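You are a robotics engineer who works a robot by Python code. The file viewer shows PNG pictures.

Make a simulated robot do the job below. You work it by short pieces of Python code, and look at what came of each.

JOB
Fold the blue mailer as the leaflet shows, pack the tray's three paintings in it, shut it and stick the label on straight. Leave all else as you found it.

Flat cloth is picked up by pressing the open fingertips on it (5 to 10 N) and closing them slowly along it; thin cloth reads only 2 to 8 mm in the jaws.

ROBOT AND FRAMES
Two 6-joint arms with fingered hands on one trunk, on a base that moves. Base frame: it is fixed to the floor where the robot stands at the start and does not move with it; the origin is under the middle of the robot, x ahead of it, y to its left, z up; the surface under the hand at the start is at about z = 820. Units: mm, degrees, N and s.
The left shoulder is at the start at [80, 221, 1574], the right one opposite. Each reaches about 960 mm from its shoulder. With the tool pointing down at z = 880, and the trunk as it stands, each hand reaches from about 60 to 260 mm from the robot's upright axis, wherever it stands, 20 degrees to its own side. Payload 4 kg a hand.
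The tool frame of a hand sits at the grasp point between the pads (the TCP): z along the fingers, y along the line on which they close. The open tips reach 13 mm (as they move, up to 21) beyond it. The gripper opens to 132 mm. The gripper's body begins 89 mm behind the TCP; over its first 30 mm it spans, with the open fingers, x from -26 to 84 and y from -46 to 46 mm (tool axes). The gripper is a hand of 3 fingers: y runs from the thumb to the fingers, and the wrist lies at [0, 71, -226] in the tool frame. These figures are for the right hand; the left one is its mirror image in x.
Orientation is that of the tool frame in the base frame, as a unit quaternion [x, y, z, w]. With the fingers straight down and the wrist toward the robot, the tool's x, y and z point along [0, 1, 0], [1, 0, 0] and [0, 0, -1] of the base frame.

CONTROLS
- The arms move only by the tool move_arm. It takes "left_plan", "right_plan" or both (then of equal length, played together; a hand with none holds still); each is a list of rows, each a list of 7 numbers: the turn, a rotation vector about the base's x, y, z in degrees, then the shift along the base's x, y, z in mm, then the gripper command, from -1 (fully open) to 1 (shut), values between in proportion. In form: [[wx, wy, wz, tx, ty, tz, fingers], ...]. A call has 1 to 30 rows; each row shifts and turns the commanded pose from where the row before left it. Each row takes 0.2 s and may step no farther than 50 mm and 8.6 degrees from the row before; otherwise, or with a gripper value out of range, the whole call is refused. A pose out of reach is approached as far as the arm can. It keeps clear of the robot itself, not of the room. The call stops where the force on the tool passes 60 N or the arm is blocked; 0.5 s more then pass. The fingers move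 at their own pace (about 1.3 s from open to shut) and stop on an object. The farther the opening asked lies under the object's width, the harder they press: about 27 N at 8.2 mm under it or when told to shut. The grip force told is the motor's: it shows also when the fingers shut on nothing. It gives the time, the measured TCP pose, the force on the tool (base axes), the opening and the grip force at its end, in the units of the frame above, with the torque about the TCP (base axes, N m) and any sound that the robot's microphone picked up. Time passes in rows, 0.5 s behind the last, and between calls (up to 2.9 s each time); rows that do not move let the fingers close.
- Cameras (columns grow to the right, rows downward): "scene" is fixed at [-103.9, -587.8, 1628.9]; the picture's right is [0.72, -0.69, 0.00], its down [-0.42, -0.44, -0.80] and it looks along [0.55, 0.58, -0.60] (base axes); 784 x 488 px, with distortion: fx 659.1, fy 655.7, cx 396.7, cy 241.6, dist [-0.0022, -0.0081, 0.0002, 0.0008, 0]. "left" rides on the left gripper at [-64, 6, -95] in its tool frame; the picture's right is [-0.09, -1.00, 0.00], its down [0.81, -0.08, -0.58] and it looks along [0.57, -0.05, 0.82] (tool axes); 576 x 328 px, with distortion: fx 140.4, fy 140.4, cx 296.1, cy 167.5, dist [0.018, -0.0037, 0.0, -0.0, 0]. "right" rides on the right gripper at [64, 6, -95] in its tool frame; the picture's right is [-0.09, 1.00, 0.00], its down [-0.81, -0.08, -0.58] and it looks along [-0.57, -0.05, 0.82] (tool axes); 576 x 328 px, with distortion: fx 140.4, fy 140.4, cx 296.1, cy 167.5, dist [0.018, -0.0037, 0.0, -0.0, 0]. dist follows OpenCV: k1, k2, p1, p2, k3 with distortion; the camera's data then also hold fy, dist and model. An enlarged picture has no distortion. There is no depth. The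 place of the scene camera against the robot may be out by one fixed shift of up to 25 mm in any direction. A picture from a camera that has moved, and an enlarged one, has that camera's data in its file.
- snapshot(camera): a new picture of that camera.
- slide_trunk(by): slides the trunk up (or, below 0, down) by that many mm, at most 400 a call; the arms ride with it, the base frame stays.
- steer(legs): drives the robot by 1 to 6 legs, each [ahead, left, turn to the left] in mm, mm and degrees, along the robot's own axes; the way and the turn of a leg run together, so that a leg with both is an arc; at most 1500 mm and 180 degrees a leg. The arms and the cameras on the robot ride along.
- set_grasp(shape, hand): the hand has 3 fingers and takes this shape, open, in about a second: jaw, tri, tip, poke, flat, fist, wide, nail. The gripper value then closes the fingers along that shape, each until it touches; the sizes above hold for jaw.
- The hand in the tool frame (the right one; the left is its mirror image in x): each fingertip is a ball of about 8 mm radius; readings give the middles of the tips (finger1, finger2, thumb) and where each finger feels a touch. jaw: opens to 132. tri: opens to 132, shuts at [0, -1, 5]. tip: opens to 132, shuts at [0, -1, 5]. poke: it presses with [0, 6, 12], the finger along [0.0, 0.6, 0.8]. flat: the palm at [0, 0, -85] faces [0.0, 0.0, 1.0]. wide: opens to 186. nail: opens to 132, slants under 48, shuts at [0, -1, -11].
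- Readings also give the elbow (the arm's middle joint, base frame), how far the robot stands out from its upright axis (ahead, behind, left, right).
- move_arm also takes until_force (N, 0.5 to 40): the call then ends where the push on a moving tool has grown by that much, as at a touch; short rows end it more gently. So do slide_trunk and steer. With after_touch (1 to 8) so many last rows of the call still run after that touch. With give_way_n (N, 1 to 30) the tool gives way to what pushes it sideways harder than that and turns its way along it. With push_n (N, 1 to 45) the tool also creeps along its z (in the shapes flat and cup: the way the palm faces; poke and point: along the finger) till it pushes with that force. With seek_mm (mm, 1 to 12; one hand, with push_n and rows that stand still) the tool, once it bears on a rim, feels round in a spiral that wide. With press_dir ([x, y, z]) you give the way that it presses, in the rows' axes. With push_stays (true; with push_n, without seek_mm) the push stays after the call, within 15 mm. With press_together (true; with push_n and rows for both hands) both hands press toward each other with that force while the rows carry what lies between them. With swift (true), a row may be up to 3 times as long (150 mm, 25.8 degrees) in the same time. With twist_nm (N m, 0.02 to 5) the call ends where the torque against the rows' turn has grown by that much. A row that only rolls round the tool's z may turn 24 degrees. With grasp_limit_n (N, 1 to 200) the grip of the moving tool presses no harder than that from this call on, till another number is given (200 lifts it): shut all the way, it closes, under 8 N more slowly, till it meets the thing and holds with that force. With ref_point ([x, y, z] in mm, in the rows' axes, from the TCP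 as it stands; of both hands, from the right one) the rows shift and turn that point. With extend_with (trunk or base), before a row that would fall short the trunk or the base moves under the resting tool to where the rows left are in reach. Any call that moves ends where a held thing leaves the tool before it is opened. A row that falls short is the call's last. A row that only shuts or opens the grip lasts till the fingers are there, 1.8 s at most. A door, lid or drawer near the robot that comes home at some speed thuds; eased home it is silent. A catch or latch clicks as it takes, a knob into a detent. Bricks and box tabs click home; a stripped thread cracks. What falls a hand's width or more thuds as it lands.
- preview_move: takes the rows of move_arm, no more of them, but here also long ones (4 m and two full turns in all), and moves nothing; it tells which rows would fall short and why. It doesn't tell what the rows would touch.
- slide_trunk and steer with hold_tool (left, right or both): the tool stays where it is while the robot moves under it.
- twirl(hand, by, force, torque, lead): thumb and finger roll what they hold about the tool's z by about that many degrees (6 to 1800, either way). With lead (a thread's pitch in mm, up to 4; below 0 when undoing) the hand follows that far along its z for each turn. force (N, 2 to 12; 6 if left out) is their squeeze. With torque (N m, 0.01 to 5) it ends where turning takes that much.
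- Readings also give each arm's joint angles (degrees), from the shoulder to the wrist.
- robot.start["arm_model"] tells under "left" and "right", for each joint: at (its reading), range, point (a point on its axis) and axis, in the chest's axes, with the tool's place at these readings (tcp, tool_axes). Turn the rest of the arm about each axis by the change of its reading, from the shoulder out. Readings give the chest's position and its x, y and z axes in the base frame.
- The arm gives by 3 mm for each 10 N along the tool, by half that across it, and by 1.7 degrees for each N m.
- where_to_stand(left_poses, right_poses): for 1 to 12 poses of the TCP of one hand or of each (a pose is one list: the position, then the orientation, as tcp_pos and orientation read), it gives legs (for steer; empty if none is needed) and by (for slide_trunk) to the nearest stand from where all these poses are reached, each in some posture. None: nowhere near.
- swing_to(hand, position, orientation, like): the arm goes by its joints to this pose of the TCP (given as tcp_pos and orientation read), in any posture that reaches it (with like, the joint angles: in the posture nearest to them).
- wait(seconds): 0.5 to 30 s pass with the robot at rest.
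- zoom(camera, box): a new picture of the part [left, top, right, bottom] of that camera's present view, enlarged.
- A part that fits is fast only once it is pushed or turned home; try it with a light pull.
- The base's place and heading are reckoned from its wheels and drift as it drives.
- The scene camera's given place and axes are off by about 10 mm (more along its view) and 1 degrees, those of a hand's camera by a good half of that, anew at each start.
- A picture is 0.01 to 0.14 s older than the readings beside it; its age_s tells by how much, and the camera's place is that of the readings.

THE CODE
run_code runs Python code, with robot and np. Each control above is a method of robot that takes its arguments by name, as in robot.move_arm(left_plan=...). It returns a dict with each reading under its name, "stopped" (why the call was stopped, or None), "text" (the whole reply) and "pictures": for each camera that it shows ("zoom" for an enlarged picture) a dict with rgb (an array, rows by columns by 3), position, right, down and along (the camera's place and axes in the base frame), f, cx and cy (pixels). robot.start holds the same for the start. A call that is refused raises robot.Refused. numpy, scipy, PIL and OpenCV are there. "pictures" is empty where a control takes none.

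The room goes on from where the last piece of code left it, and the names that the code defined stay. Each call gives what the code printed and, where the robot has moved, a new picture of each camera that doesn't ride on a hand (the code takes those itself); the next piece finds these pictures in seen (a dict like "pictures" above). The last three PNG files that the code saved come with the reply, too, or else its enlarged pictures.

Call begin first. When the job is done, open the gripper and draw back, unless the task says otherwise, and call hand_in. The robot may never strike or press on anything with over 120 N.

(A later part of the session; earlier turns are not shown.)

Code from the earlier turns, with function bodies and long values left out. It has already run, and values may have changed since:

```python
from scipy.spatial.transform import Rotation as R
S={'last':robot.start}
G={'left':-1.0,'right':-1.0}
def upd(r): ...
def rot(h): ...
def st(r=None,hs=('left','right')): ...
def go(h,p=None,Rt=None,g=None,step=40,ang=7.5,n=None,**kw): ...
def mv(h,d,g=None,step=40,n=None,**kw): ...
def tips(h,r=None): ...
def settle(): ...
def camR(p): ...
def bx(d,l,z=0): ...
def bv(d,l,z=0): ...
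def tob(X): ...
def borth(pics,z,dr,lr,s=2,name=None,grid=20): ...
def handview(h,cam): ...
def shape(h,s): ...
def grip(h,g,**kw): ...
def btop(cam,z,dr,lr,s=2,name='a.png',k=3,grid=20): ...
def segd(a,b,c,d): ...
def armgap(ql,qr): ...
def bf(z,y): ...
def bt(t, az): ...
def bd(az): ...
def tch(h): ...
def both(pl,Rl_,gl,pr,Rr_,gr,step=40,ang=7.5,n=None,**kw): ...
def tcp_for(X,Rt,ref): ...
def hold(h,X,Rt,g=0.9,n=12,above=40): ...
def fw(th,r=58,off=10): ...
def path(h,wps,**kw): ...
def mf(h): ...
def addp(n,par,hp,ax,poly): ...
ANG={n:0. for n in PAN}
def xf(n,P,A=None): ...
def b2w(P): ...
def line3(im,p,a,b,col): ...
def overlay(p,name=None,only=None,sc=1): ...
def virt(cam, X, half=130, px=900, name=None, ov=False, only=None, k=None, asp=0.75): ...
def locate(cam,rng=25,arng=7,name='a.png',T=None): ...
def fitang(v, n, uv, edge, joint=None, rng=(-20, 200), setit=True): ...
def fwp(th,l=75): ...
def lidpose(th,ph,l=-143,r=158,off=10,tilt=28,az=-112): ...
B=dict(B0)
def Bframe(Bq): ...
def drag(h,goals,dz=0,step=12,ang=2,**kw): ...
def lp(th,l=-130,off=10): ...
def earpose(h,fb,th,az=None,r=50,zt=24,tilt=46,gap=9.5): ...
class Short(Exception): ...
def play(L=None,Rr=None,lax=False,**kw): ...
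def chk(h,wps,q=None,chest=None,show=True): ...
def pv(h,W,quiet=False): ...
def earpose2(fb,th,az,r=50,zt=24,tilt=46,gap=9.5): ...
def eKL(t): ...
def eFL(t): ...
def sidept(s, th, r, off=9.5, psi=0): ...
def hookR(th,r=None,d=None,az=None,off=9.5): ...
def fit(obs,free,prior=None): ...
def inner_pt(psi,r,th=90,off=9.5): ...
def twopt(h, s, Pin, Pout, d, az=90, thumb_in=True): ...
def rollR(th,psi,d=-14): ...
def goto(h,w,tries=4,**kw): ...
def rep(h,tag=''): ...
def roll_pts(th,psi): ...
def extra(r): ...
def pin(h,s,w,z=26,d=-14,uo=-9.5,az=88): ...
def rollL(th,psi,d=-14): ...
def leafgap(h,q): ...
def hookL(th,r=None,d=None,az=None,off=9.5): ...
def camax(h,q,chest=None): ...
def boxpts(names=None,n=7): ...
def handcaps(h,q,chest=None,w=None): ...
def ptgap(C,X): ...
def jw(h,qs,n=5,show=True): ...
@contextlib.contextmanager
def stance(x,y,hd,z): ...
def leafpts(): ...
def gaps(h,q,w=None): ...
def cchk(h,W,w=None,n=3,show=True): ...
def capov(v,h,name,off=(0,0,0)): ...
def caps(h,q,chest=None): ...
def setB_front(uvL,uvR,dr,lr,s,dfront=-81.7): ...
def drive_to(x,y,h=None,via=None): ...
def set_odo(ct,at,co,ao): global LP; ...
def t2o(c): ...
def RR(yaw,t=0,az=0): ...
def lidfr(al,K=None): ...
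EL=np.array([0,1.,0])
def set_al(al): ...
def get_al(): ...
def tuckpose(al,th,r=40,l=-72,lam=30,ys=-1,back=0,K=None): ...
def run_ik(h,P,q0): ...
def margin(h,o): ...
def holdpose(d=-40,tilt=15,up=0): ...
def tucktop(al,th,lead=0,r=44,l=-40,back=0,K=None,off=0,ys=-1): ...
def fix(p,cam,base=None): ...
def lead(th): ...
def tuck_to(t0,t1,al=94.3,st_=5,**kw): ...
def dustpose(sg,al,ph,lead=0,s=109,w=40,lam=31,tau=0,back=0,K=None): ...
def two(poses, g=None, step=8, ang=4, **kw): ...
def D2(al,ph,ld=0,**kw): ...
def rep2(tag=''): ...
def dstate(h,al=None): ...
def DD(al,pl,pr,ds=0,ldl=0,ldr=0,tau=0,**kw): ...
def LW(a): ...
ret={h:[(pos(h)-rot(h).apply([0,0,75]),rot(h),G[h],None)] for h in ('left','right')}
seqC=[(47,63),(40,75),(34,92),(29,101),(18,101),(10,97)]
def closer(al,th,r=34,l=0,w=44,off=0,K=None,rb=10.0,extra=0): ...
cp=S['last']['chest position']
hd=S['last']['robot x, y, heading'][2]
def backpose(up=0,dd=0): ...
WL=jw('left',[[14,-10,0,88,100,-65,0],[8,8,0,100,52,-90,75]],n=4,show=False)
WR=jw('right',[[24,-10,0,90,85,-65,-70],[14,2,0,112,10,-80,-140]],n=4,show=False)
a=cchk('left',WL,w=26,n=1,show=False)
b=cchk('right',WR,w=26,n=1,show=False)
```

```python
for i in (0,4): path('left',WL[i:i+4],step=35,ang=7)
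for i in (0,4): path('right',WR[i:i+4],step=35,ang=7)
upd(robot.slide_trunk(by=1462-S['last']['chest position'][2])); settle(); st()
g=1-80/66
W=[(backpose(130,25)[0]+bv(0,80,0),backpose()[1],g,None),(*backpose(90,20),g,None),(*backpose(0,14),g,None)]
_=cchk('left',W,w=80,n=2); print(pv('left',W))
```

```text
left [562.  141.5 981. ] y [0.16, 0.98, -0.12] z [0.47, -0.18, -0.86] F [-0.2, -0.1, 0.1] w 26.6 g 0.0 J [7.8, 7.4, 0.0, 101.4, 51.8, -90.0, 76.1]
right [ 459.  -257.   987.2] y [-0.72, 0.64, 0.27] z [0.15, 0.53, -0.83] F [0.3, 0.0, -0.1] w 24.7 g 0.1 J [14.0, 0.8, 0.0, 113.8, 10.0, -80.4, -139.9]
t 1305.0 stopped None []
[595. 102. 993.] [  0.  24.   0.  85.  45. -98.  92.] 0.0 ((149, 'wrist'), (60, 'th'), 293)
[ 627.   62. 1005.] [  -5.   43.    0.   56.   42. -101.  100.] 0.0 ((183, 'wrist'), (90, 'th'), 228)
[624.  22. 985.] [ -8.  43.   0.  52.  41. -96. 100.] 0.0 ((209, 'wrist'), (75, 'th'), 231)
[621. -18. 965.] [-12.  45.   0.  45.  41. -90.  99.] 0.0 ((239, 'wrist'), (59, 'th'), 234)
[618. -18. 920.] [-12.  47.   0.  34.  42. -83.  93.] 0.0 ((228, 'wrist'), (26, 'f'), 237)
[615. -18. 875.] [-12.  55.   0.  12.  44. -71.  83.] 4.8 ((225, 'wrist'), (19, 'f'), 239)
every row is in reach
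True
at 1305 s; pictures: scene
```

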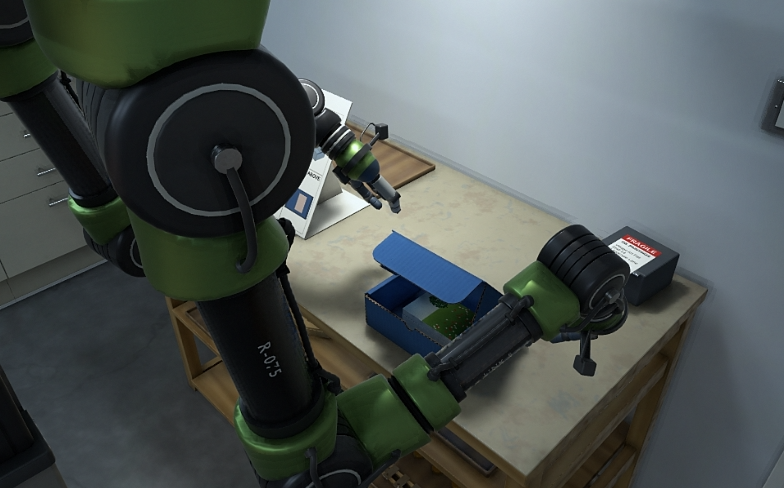

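```python
upd(robot.slide_trunk(by=-22)); settle()
def backpose(up=0,dd=0):
    Rt=bf(bt(4,180),bd(90-7)); return tcp_for(bx(91.5+dd,-22,52+up),Rt,(0,-48.5,4)),Rt
W=[(backpose(130,25)[0]+bv(0,80,0),backpose()[1],g,None),(*backpose(90,20),g,None)]
path('left',W,step=30,ang=6)
r=go('left',*backpose(0,12),step=6,until_force=2); print(r['stopped'],S['last']['left_joint angles'],S['last']['chest position']); print([tob(t).round(1) for t in tips('left')])
vl=virt('left',bx(70,0,75),half=150,px=1000,name='b.png',ov=True,only=['Lid','K','SL','SR'])
v=virt('scene',bx(0,0,110),half=190,px=1000,name='a.png',ov=True,only=['Lid','T','F'])
```

```text
None [-12.5, 42.9, 0.0, 38.3, 41.2, -81.3, 92.3] [-45.1, 3.3, 1440.0]
[array([126.3,  71.6,  47.9]), array([102.8,  75.1,  48.9]), array([103.1, -22.7,  50.9])]
at 1314 s; pictures: scene, b.png, a.png
```

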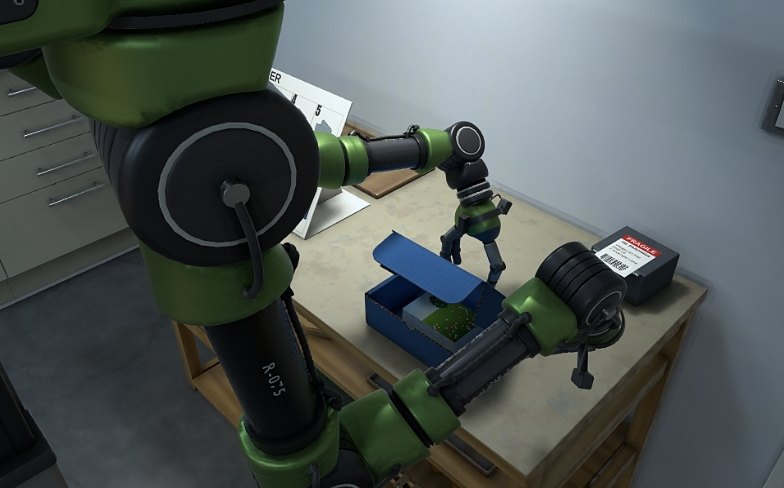

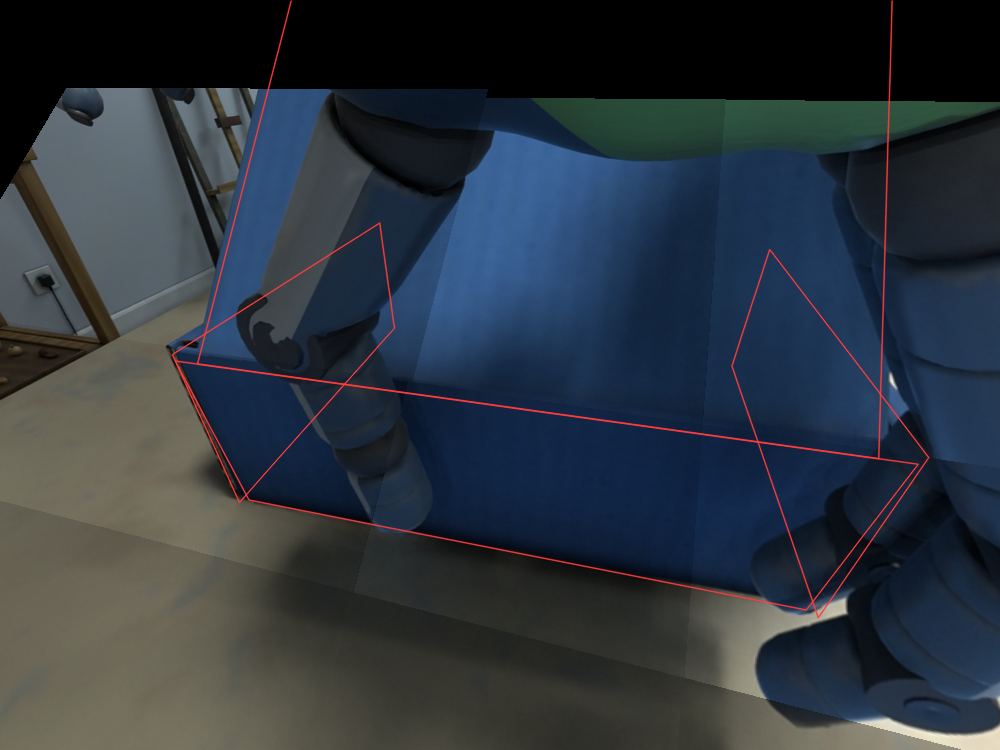

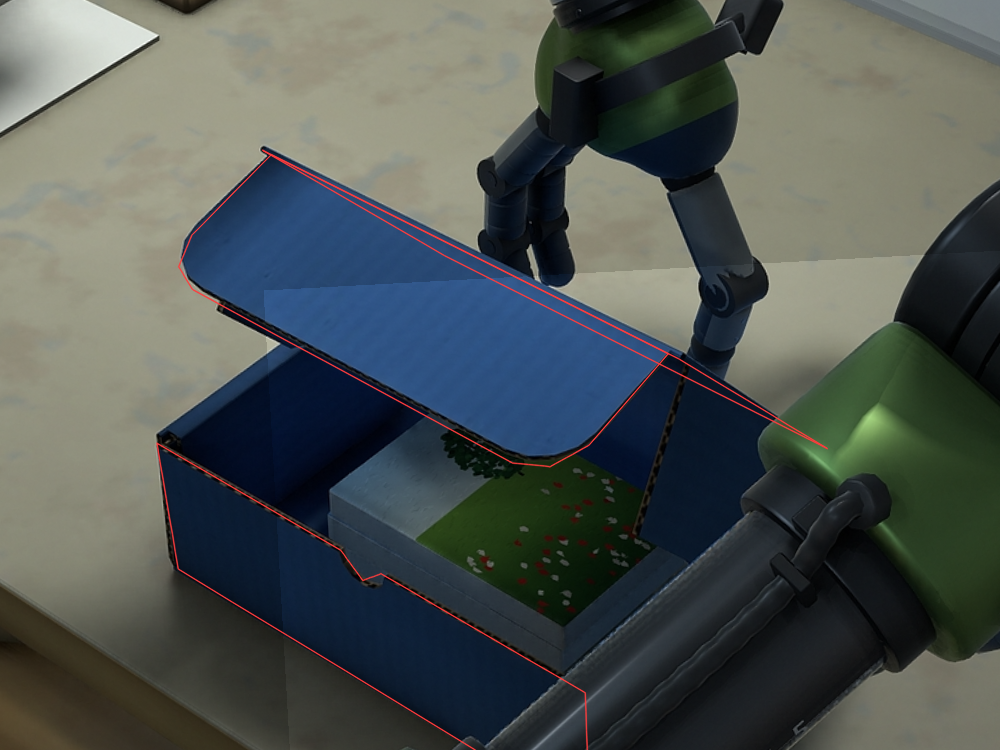

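```python
go('left',*backpose(0,-2),step=3); print([tob(t).round(1) for t in tips('left')],mf('left'),tch('left'))
gC=1-44/66; LC=-8
p1,R1=closer(47.5,62,off=45,l=LC)
W=[(p1+bv(-30,-120,30),R1,gC,None),(p1,R1,gC,None),(*closer(47.5,62,off=10,l=LC),gC,None)]
_=cchk('right',W,w=44,n=2)
o=run_ik('right',[w[:2] for w in W],S['last']['right_joint angles']); print([armgap(S['last']['left_joint angles'],q) for q,e in o])
if pv('right',W):
    path('right',W[:2],step=30,ang=6); r=path('right',W[2:],step=5,until_force=2); print(r['stopped'])
vr=virt('right',bx(-30,0,140),half=130,px=1000,name='b.png',ov=True,only=['Lid','T','F','SL'])
v=virt('scene',bx(0,0,120),half=190,px=1000,name='a.png',ov=True,only=['Lid','T','F','SR'])
```

```text
[array([110.9,  72.6,  50.5]), array([87.3, 75.7, 51.5]), array([ 88.9, -22. ,  53.5])] [ 0.4 -0.   0.3] None
[ 456. -213. 1021.] [   2.    9.    0.  117.    3.  -95. -156.] 0.0 ((554, 'f'), (56, 'f'), 441)
[ 454. -169. 1077.] [ -11.   18.    0.  118.   -4. -108. -172.] 8.4 ((512, 'palm'), (59, 'th'), 431)
[ 470. -109. 1062.] [ -18.   20.    0.  111.   -8. -104. -168.] 0.0 ((449, 'palm'), (42, 'th'), 415)
[ 486.  -49. 1047.] [ -24.   23.    0.  103.  -10. -100. -162.] 0.0 ((386, 'palm'), (38, 'th'), 399)
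[ 482.  -49. 1030.] [ -25.   21.    0.  103.  -10.  -98. -161.] 0.0 ((384, 'palm'), (25, 'th'), 403)
[ 478.  -49. 1013.] [ -25.   20.    0.  102.  -10.  -96. -161.] 0.0 ((382, 'palm'), (10, 'f'), 406)
[(159, 'wrist', 'palm'), (45, 'wrist', 'palm'), (43, 'wrist', 'palm')]
right hand would fall short: row 7 (row 7: joint 6 at its end (1 is at the shoulder); short by 3.0 mm and 2.0 degrees; another posture of the arm reaches the last pose; with extend_with the robot looks for a place from which the rows are in reach)
at 1316 s; pictures: scene, b.png, a.png
```

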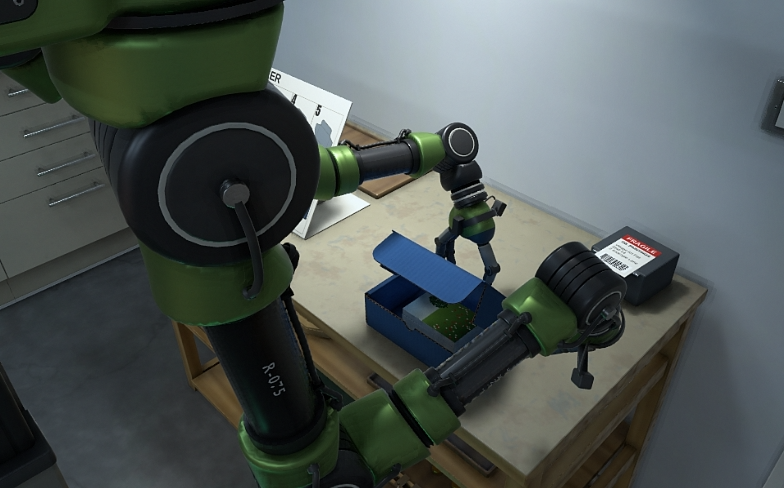

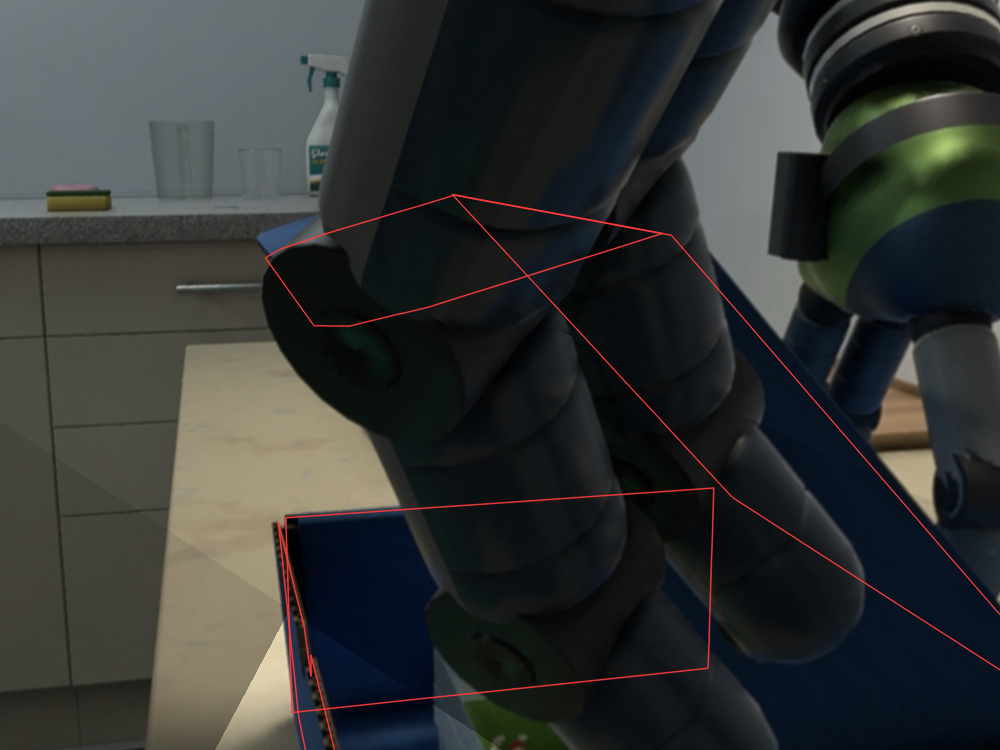

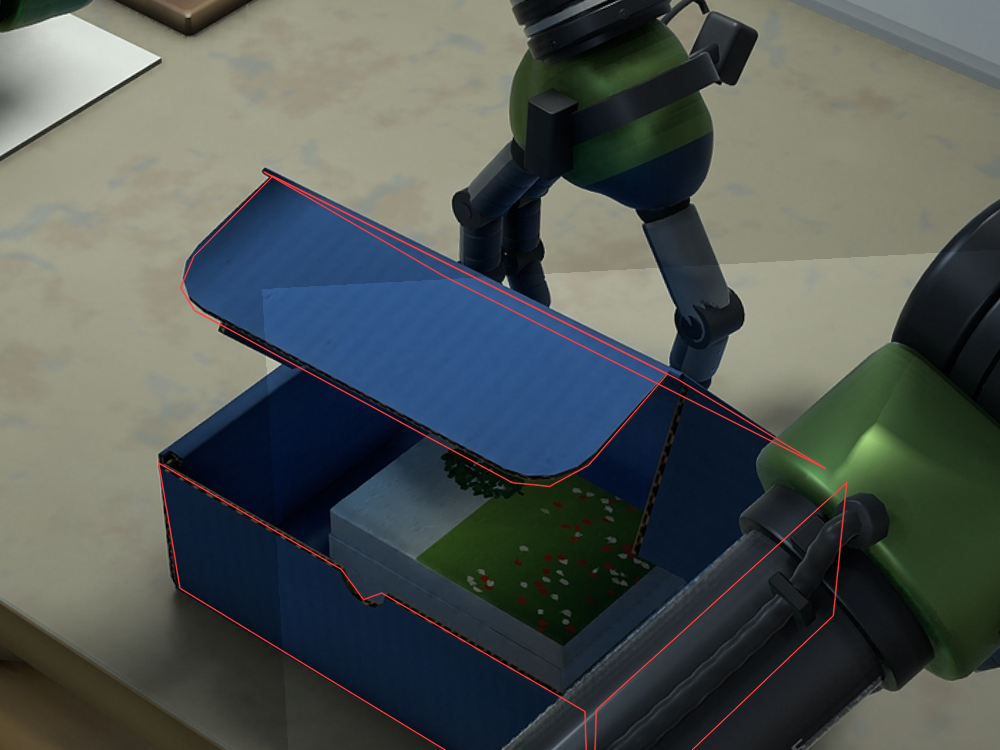

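```python
W[0]=(W[0][0],R.from_euler('z',-18,degrees=True)*R1,gC,None)
if pv('right',W):
    path('right',W[:2],step=30,ang=6); r=path('right',W[2:],step=5,until_force=2); print(r['stopped'])
vr=virt('right',bx(-30,0,140),half=130,px=1000,name='b.png',ov=True,only=['Lid','T','F','SL'])
v=virt('scene',bx(0,0,120),half=190,px=1000,name='a.png',ov=True,only=['Lid','T','F','SR'])
```

```text
every row is in reach
None
at 1323 s; pictures: scene, b.png, a.png
```

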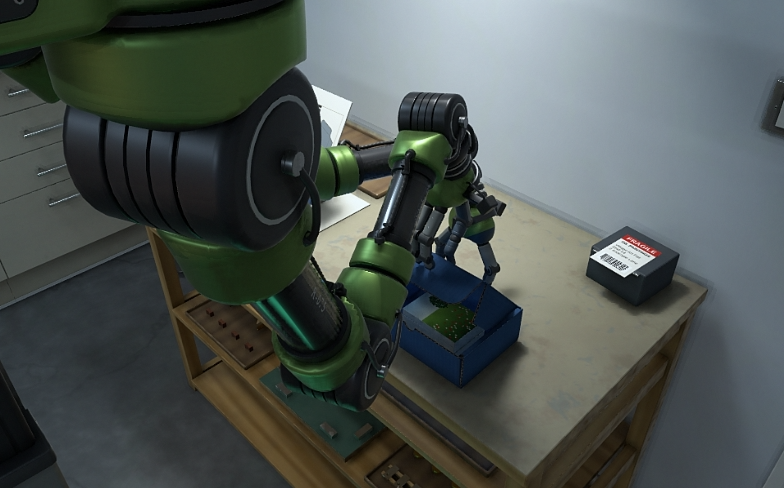

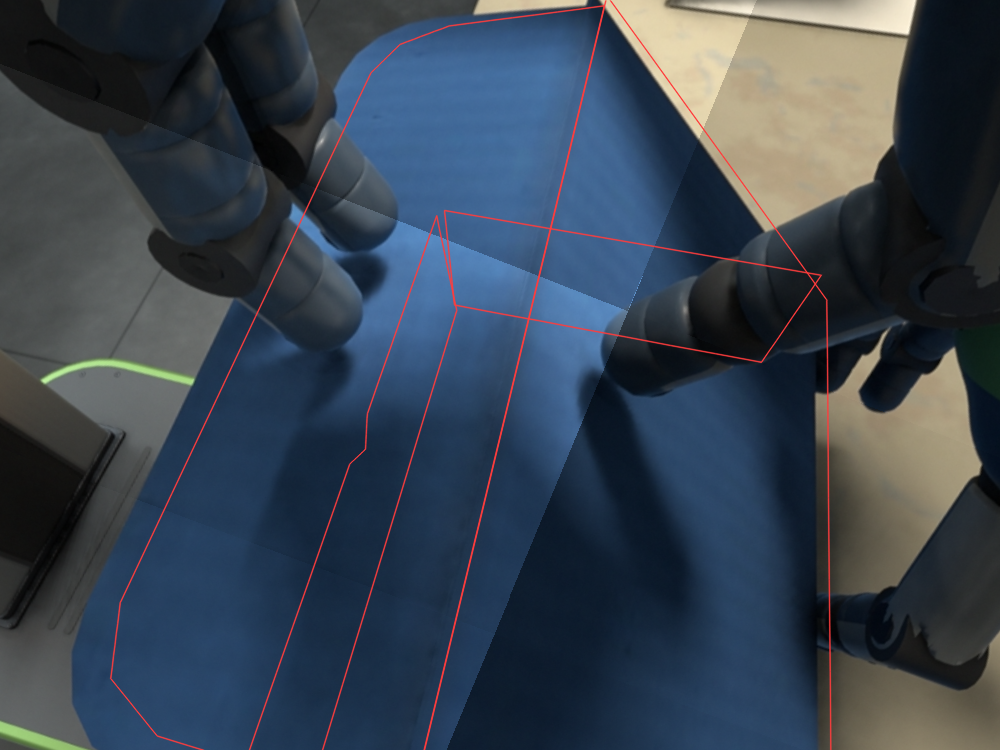

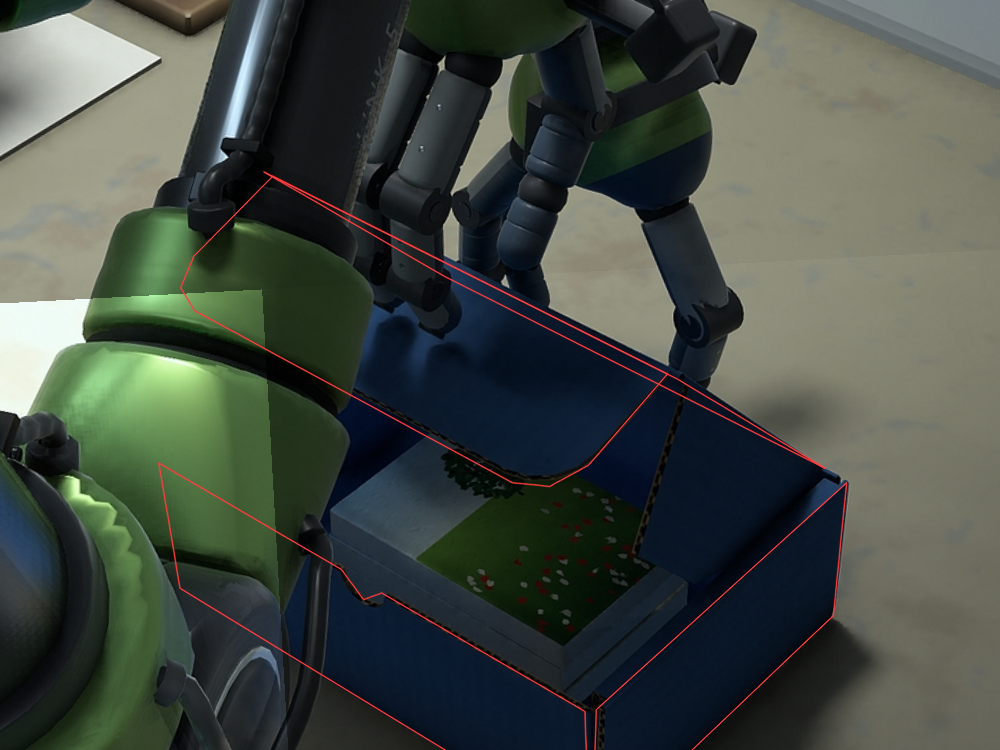

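```python
def close_to(seq,step=3,ang=2.5,**kw):
    r=path('right',[(*closer(a,t,l=LC),G['right'],None) for a,t in seq],step=step,ang=ang,**kw)
    print(seq[-1],r['stopped'],'FR',mf('right'),tch('right'),'FL',mf('left'),tch('left'),S['last']['right_grip_width'])
close_to([(47.5,62),(44,69),(40,78)])
close_to([(37,85),(34,92),(31,97)])
set_al(31); ANG['T']=97
vr=virt('right',bx(-50,-20,100),half=130,px=1000,name='b.png',ov=True,only=['Lid','T','F','SR'])
v=virt('scene',bx(-30,-50,90),half=120,px=1000,name='a.png')
```

```text
(40, 78) None FR [-1.5  0.8  1.5] [[-68.2, -18.1, 148.7], [-68.4, 3.8, 149.1], None] FL [0.3 0.3 0.1] None 44.0
(31, 97) None FR [-4.   0.3  2.1] [[-66.8, -18.8, 120.1], [-68.1, 4.5, 116.5], None] FL [ 2.2  0.  -0.2] [None, None, [79.1, -27.6, 72.4]] 44.4
at 1330 s; pictures: scene, b.png, a.png
```

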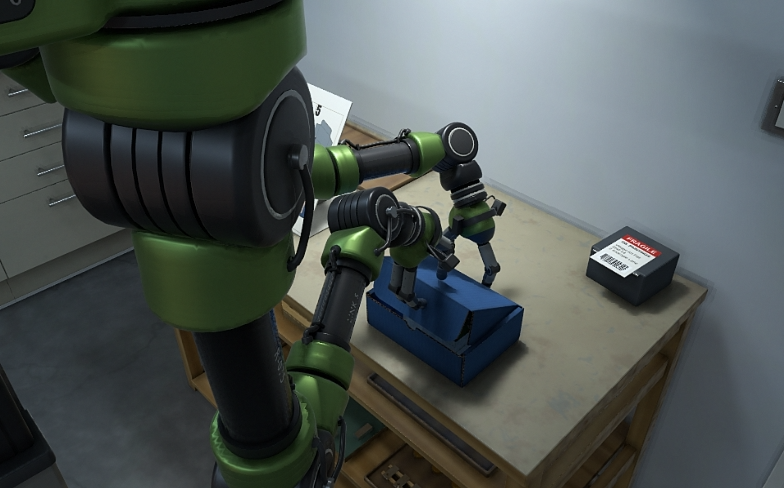

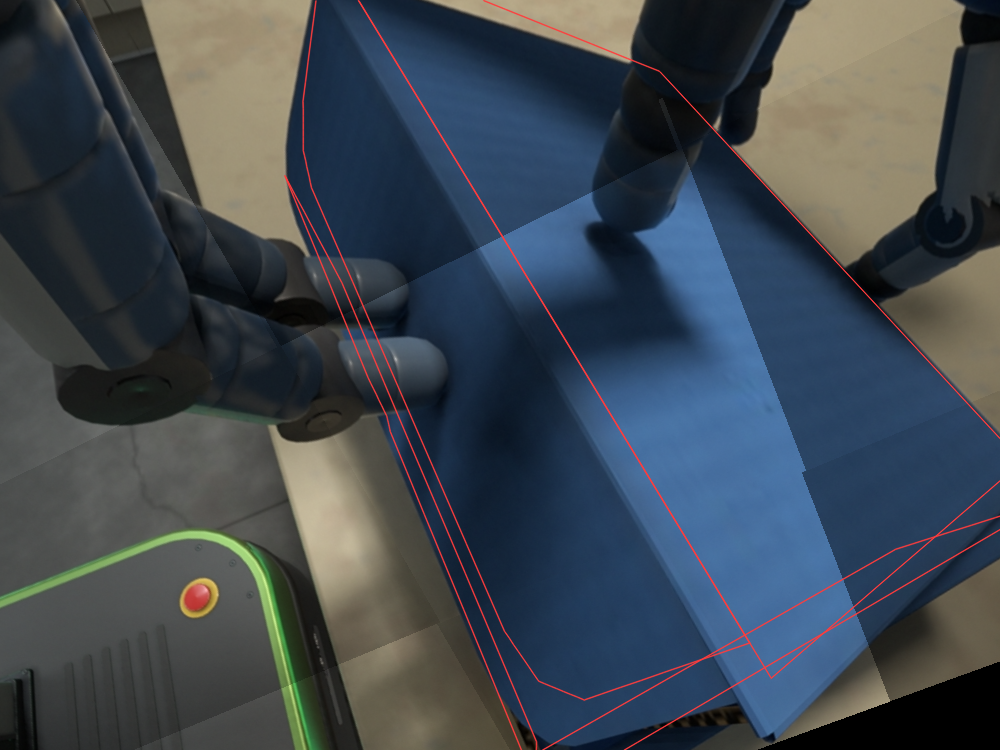

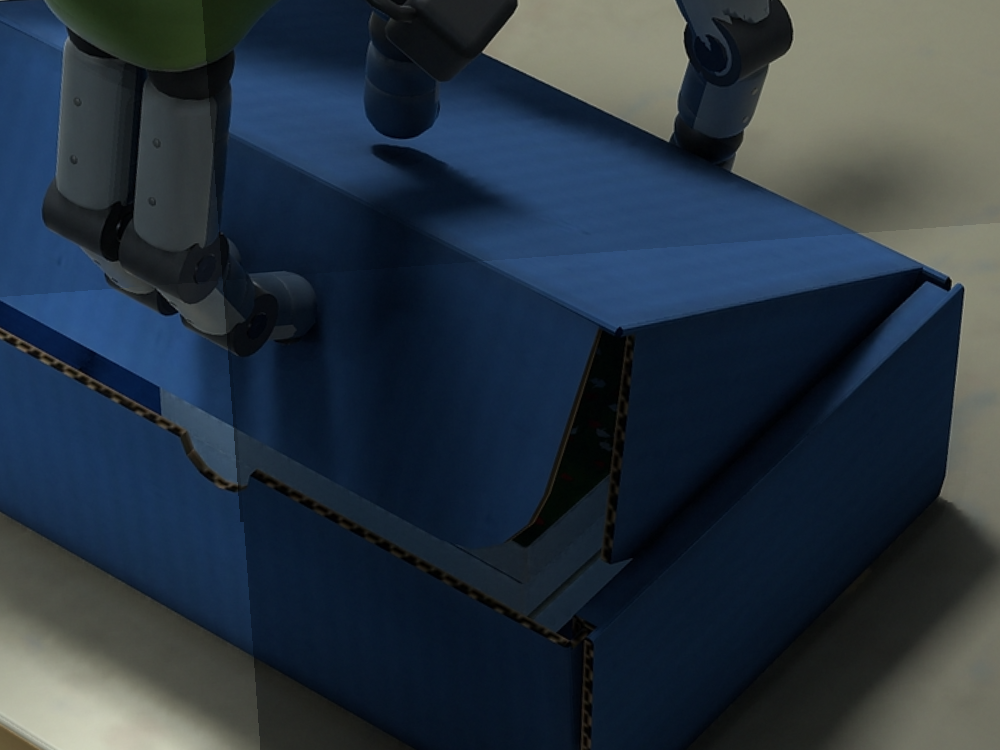

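```python
Bs=dict(B)
fit([(v,'Lid',(299.5,-97.5),(620,331)),(v,'K',(148,-106),(947,283)),(v,'SR',(79,-180.5,0),(962,289)),(v,'SR',(79,-109,0),(940,497)),(v,'SR',(-79,-180.5,0),(591,637)),(v,'F',(-148,-106),(572,643)),(v,'F',(-148,-10),(254,473)),(v,'F',(-148,10),(186,433))],['x','y','a','Lid','F','K']); print(get_al())
fitang(v,'T',(400,513),[(364.5,-75,3),(364.5,75,3)] if False else [(364.5,-75),(364.5,75)],rng=(70,130))
fitang(v,'T',(575,430),[(299.5,-93),(345,-93)],rng=(70,130))
fitang(v,'T',(541,512),[(345,-93),(350,-91)],rng=(70,130))
print('tip',xf('T',[[364.5,0,0]]).round(1),'front inner top',xf('F',[[-148,-20,3]]).round(1))
overlay(v,'a.png',['Lid','T','F','SR'])
```

```text
{'x': 504.0, 'y': -42.4, 'a': -0.2, 'Lid': 62.9, 'F': 87.8, 'K': 88.1} res [1.  0.6 0.5 1.5 2.4 0.2 1.1 0.7]
28.944096131278826
T [(0.2, 93.0)]
T [(0.1, 101.0)]
T [(0.0, 95.5)]
tip [[-80.5   0.   86.7]] front inner top [[-78.3 -20.   72.5]]
at 1330 s; pictures: a.png
```

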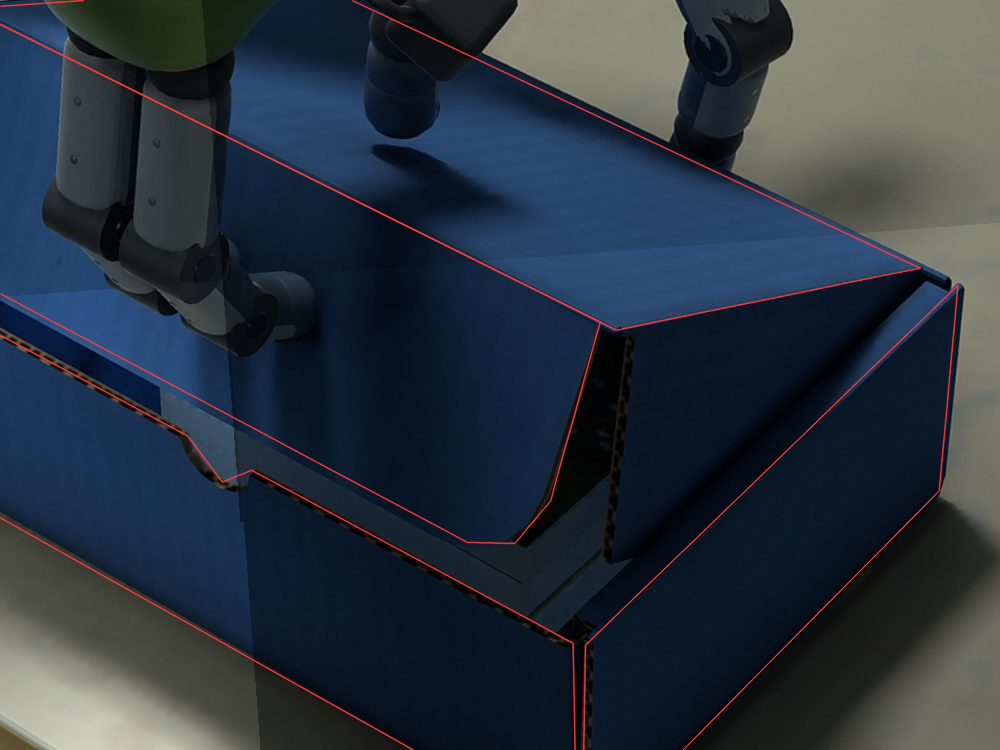

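```python
mv('right',bv(4.5,0,0),n=4); print(mf('right'),tch('right'),mf('left'),tch('left'))
mv('right',bv(-1.2,0,-7),n=5); print(mf('right'),tch('right'),mf('left'),tch('left'))
v=virt('scene',bx(-60,-50,85),half=90,px=1000,name='a.png',k=6)
vr=virt('right',bx(-75,-60,85),half=90,px=900,name='b.png')
```

```text
[-5.   0.1  2.1] [[-63.7, -17.1, 120.1], [-62.7, 5.3, 120.7], None] [ 3.7 -0.4 -0.2] [None, None, [79.4, -26.4, 72.1]]
[-4.3 -0.5  1.9] [[-64.3, -15.3, 114.1], [-64.4, 7.8, 114.1], None] [ 3.1 -0.1  0.3] [None, None, [78.5, -26.6, 71.9]]
at 1334 s; pictures: scene, a.png, b.png
```

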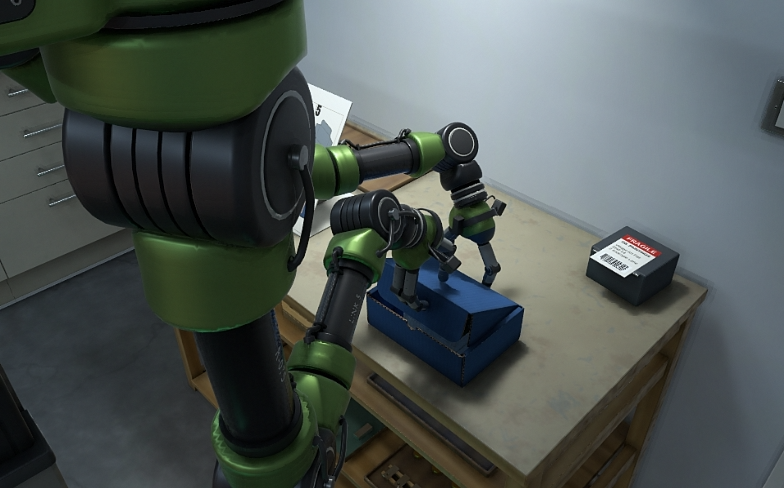

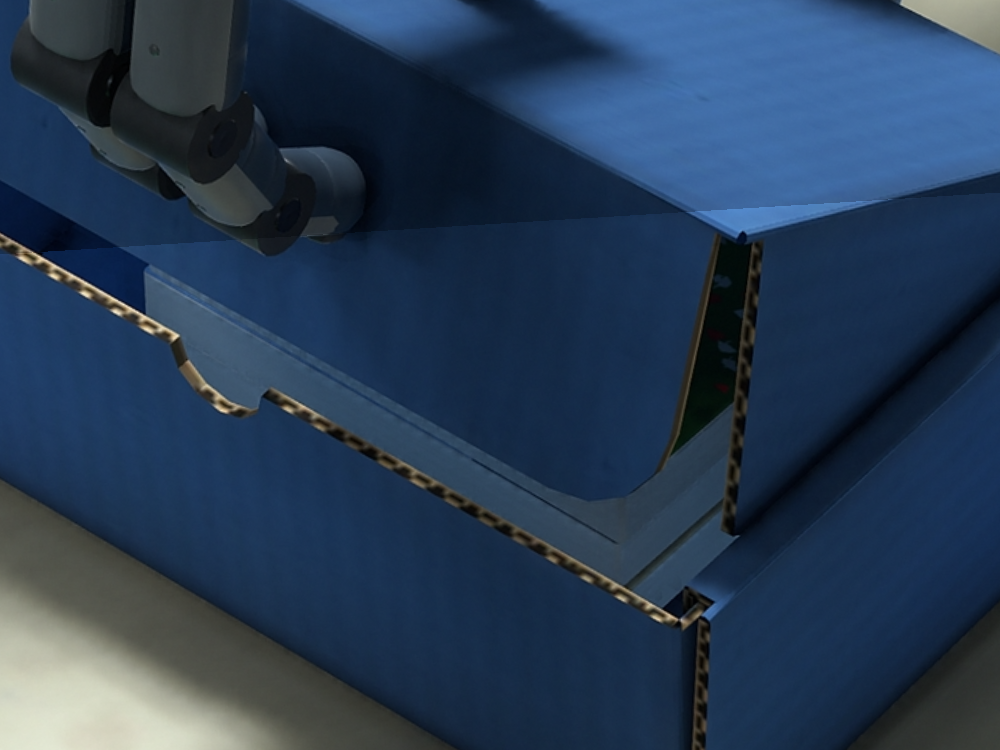

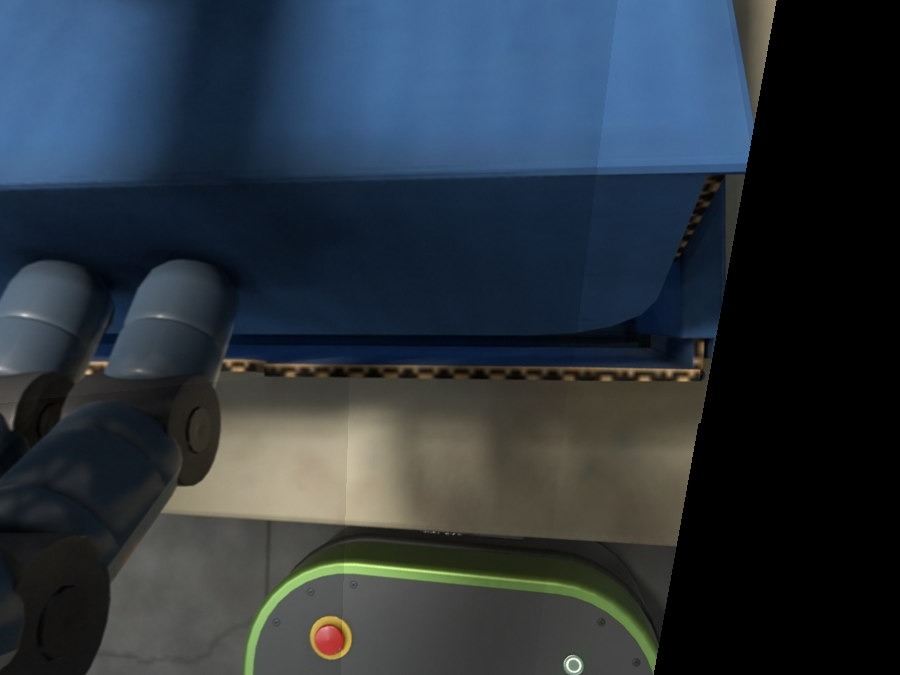

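```python
r=mv('right',bv(-3.5,0,-13),n=7); print(mf('right'),tch('right'),mf('left'),tch('left'))
r=mv('right',bv(-2,0,-9),n=6,until_force=5); print(r['stopped'],mf('right'),tch('right'),mf('left'),tch('left'))
print([tob(t).round(1) for t in tips('right')])
v=virt('scene',bx(-50,-40,80),half=120,px=1000,name='a.png',k=6)
vr=virt('right',bx(-75,-40,75),half=100,px=900,name='b.png')
```

```text
[-2.9  0.2  1.7] [[-65.5, -16.8, 100.6], [-65.5, 6.0, 100.9], None] [ 3.3 -0.4  0.7] [None, None, [80.5, -27.4, 72.2]]
None [-4.8  0.   2.8] [[-68.7, -16.8, 91.3], [-68.2, 5.9, 91.5], [-19.0, -6.9, 105.6]] [3.4 0.  0.1] [None, None, [81.3, -27.3, 73.1]]
[array([-74.7, -18.1,  93.3]), array([-74.2,   5.8,  93.2]), array([-15.5,  -6.9, 112.3])]
at 1338 s; pictures: scene, a.png, b.png
```

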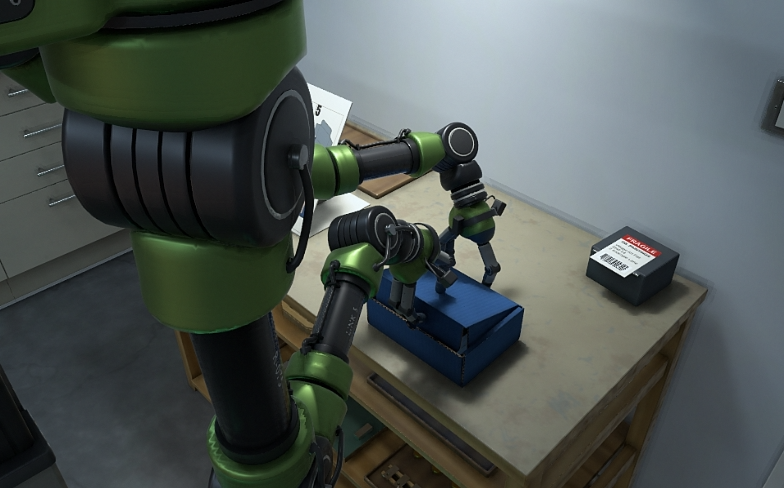

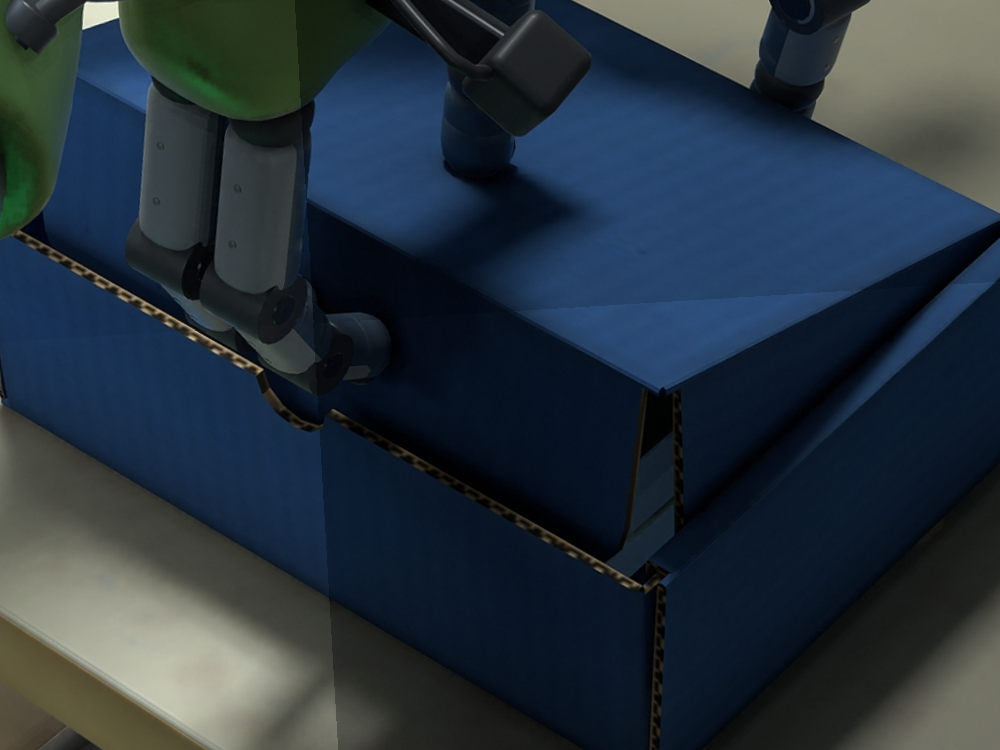

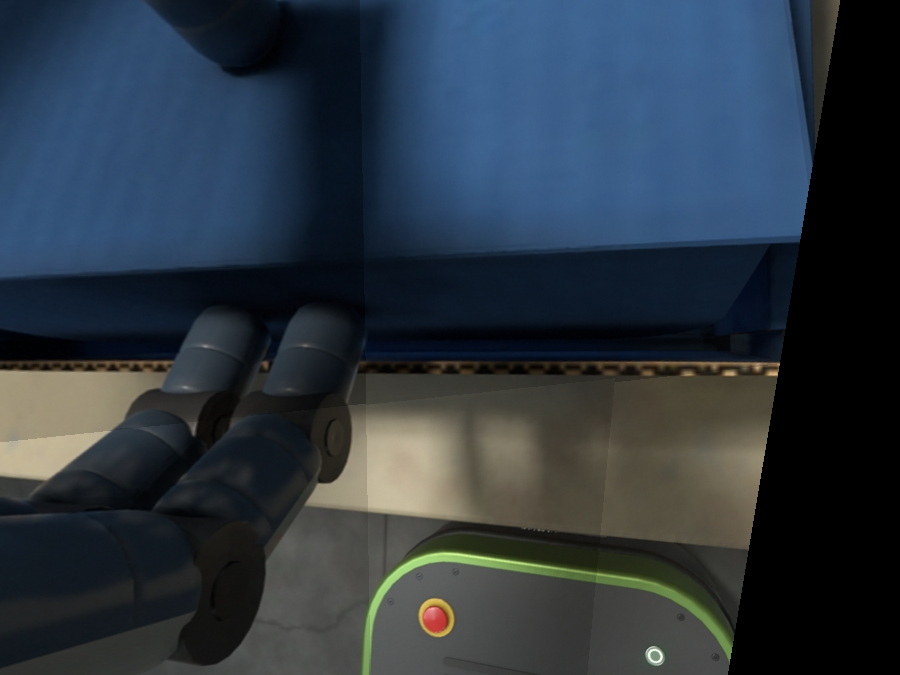

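```python
Pt=tips('right')[2]; Rn=R.from_rotvec(bv(0,1,0)*np.radians(24))*rot('right')
print('tilt',np.degrees(np.arccos(-rot('right').apply([0,0,1])[2])),np.degrees(np.arccos(-Rn.apply([0,0,1])[2])),Rn.apply([0,1,0]))
w1=60; ref=np.array([0,-(w1/2+9),4.]); pn=tcp_for(Pt+bv(-4,0,1),Rn,ref)
print('fingers',tob(pn+Rn.apply([0,w1/2+8,5])))
W=[(pn,Rn,1-w1/66,None)]
_=cchk('right',W+[(pn+bv(-5,0,-32),Rn)],w=60,n=2)
if pv('right',W) and tob(pn+Rn.apply([0,w1/2+8,5]))[2]>110:
    r=path('right',W,step=3,ang=3); print(mf('right'),tch('right'),mf('left'),tch('left'))
v=virt('scene',bx(-30,-30,80),half=140,px=1000,name='a.png',k=6)
```

```text
tilt 16.83263503286635 7.170406972162248 [-1.   0.   0.1]
fingers [-96.   -5.8 121.9]
[452. -49. 935.] [ -30.    2.    0.  109.  -21.  -71. -152.] 0.0 ((387, 'palm'), (-6, 'th'), 442)
[446. -49. 942.] [ -28.    9.    0.  104.  -14.  -83. -157.] 0.0 ((382, 'palm'), (-3, 'th'), 441)
[444. -49. 926.] [ -28.    8.    0.  103.  -14.  -81. -156.] 0.0 ((379, 'palm'), (-6, 'th'), 443)
[441. -49. 910.] [ -28.    7.    0.  101.  -14.  -79. -155.] 0.0 ((377, 'palm'), (-6, 'th'), 446)
every row is in reach
[1.5 0.1 1.9] [None, None, [-13.1, -4.1, 103.3]] [-0.  -0.1 -0.1] None
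at 1341 s; pictures: scene, a.png
```

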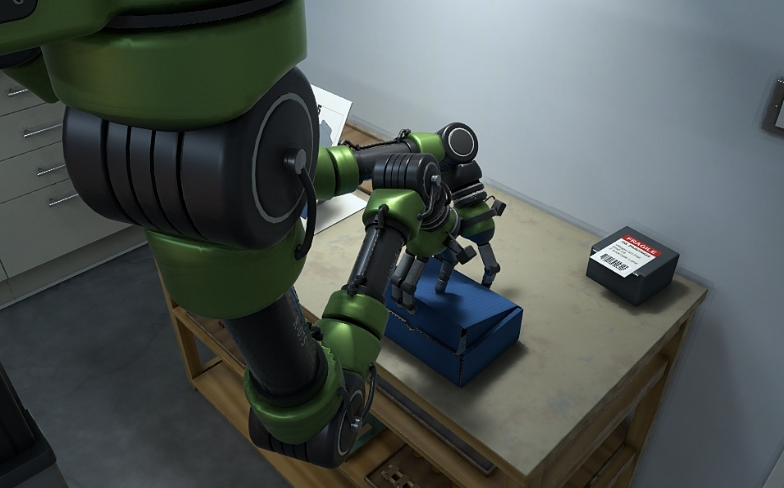

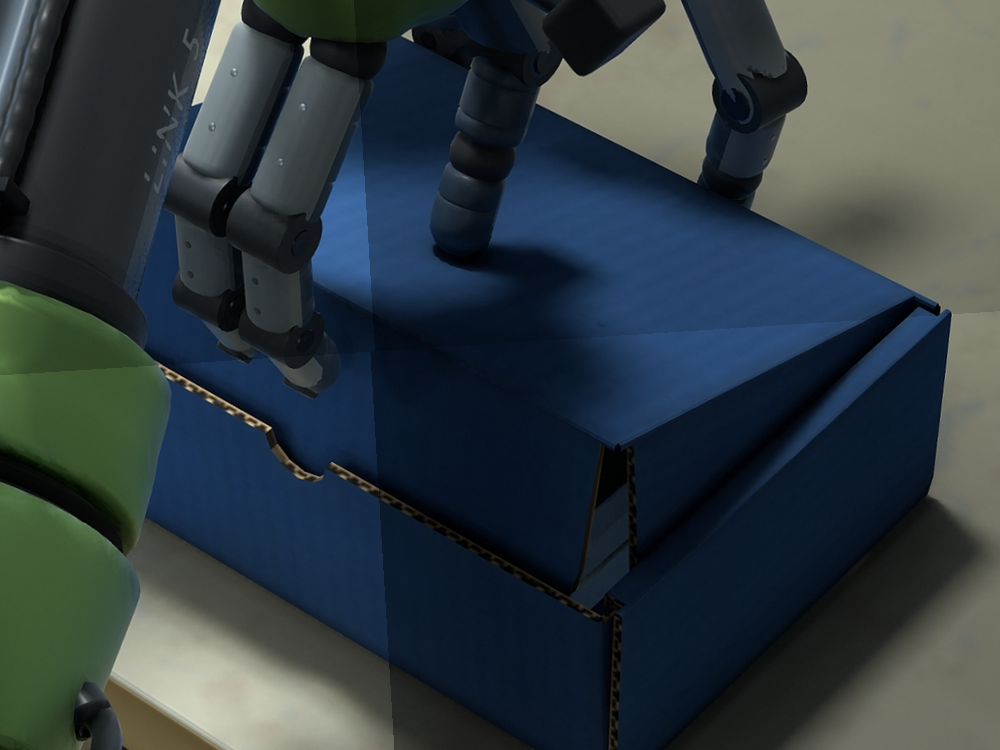

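```python
for dd,dz in ((-2.6,-10),(-1.7,-10),(-0.6,-6)):
    r=mv('right',bv(dd,0,dz),n=5,until_force=7); print(r['stopped'],mf('right'),tch('right'),tob(tips('right')[2]).round(1))
    if r['stopped']: break
v=virt('scene',bx(-20,-30,70),half=150,px=1000,name='a.png',k=6)
vr=virt('right',bx(-50,-40,75),half=110,px=900,name='b.png')
```

```text
None [-0.2  0.4  2.7] [None, None, [-17.3, -3.9, 93.8]] [-20.7  -6.9 105.3]
None [-0.1 -0.5  2.6] [None, None, [-20.5, -5.4, 81.4]] [-22.1  -7.9  93.1]
None [-0.2 -0.7  2.4] [None, None, [-21.2, -5.2, 74.7]] [-23.   -8.9  85.1]
at 1347 s; pictures: scene, a.png, b.png
```

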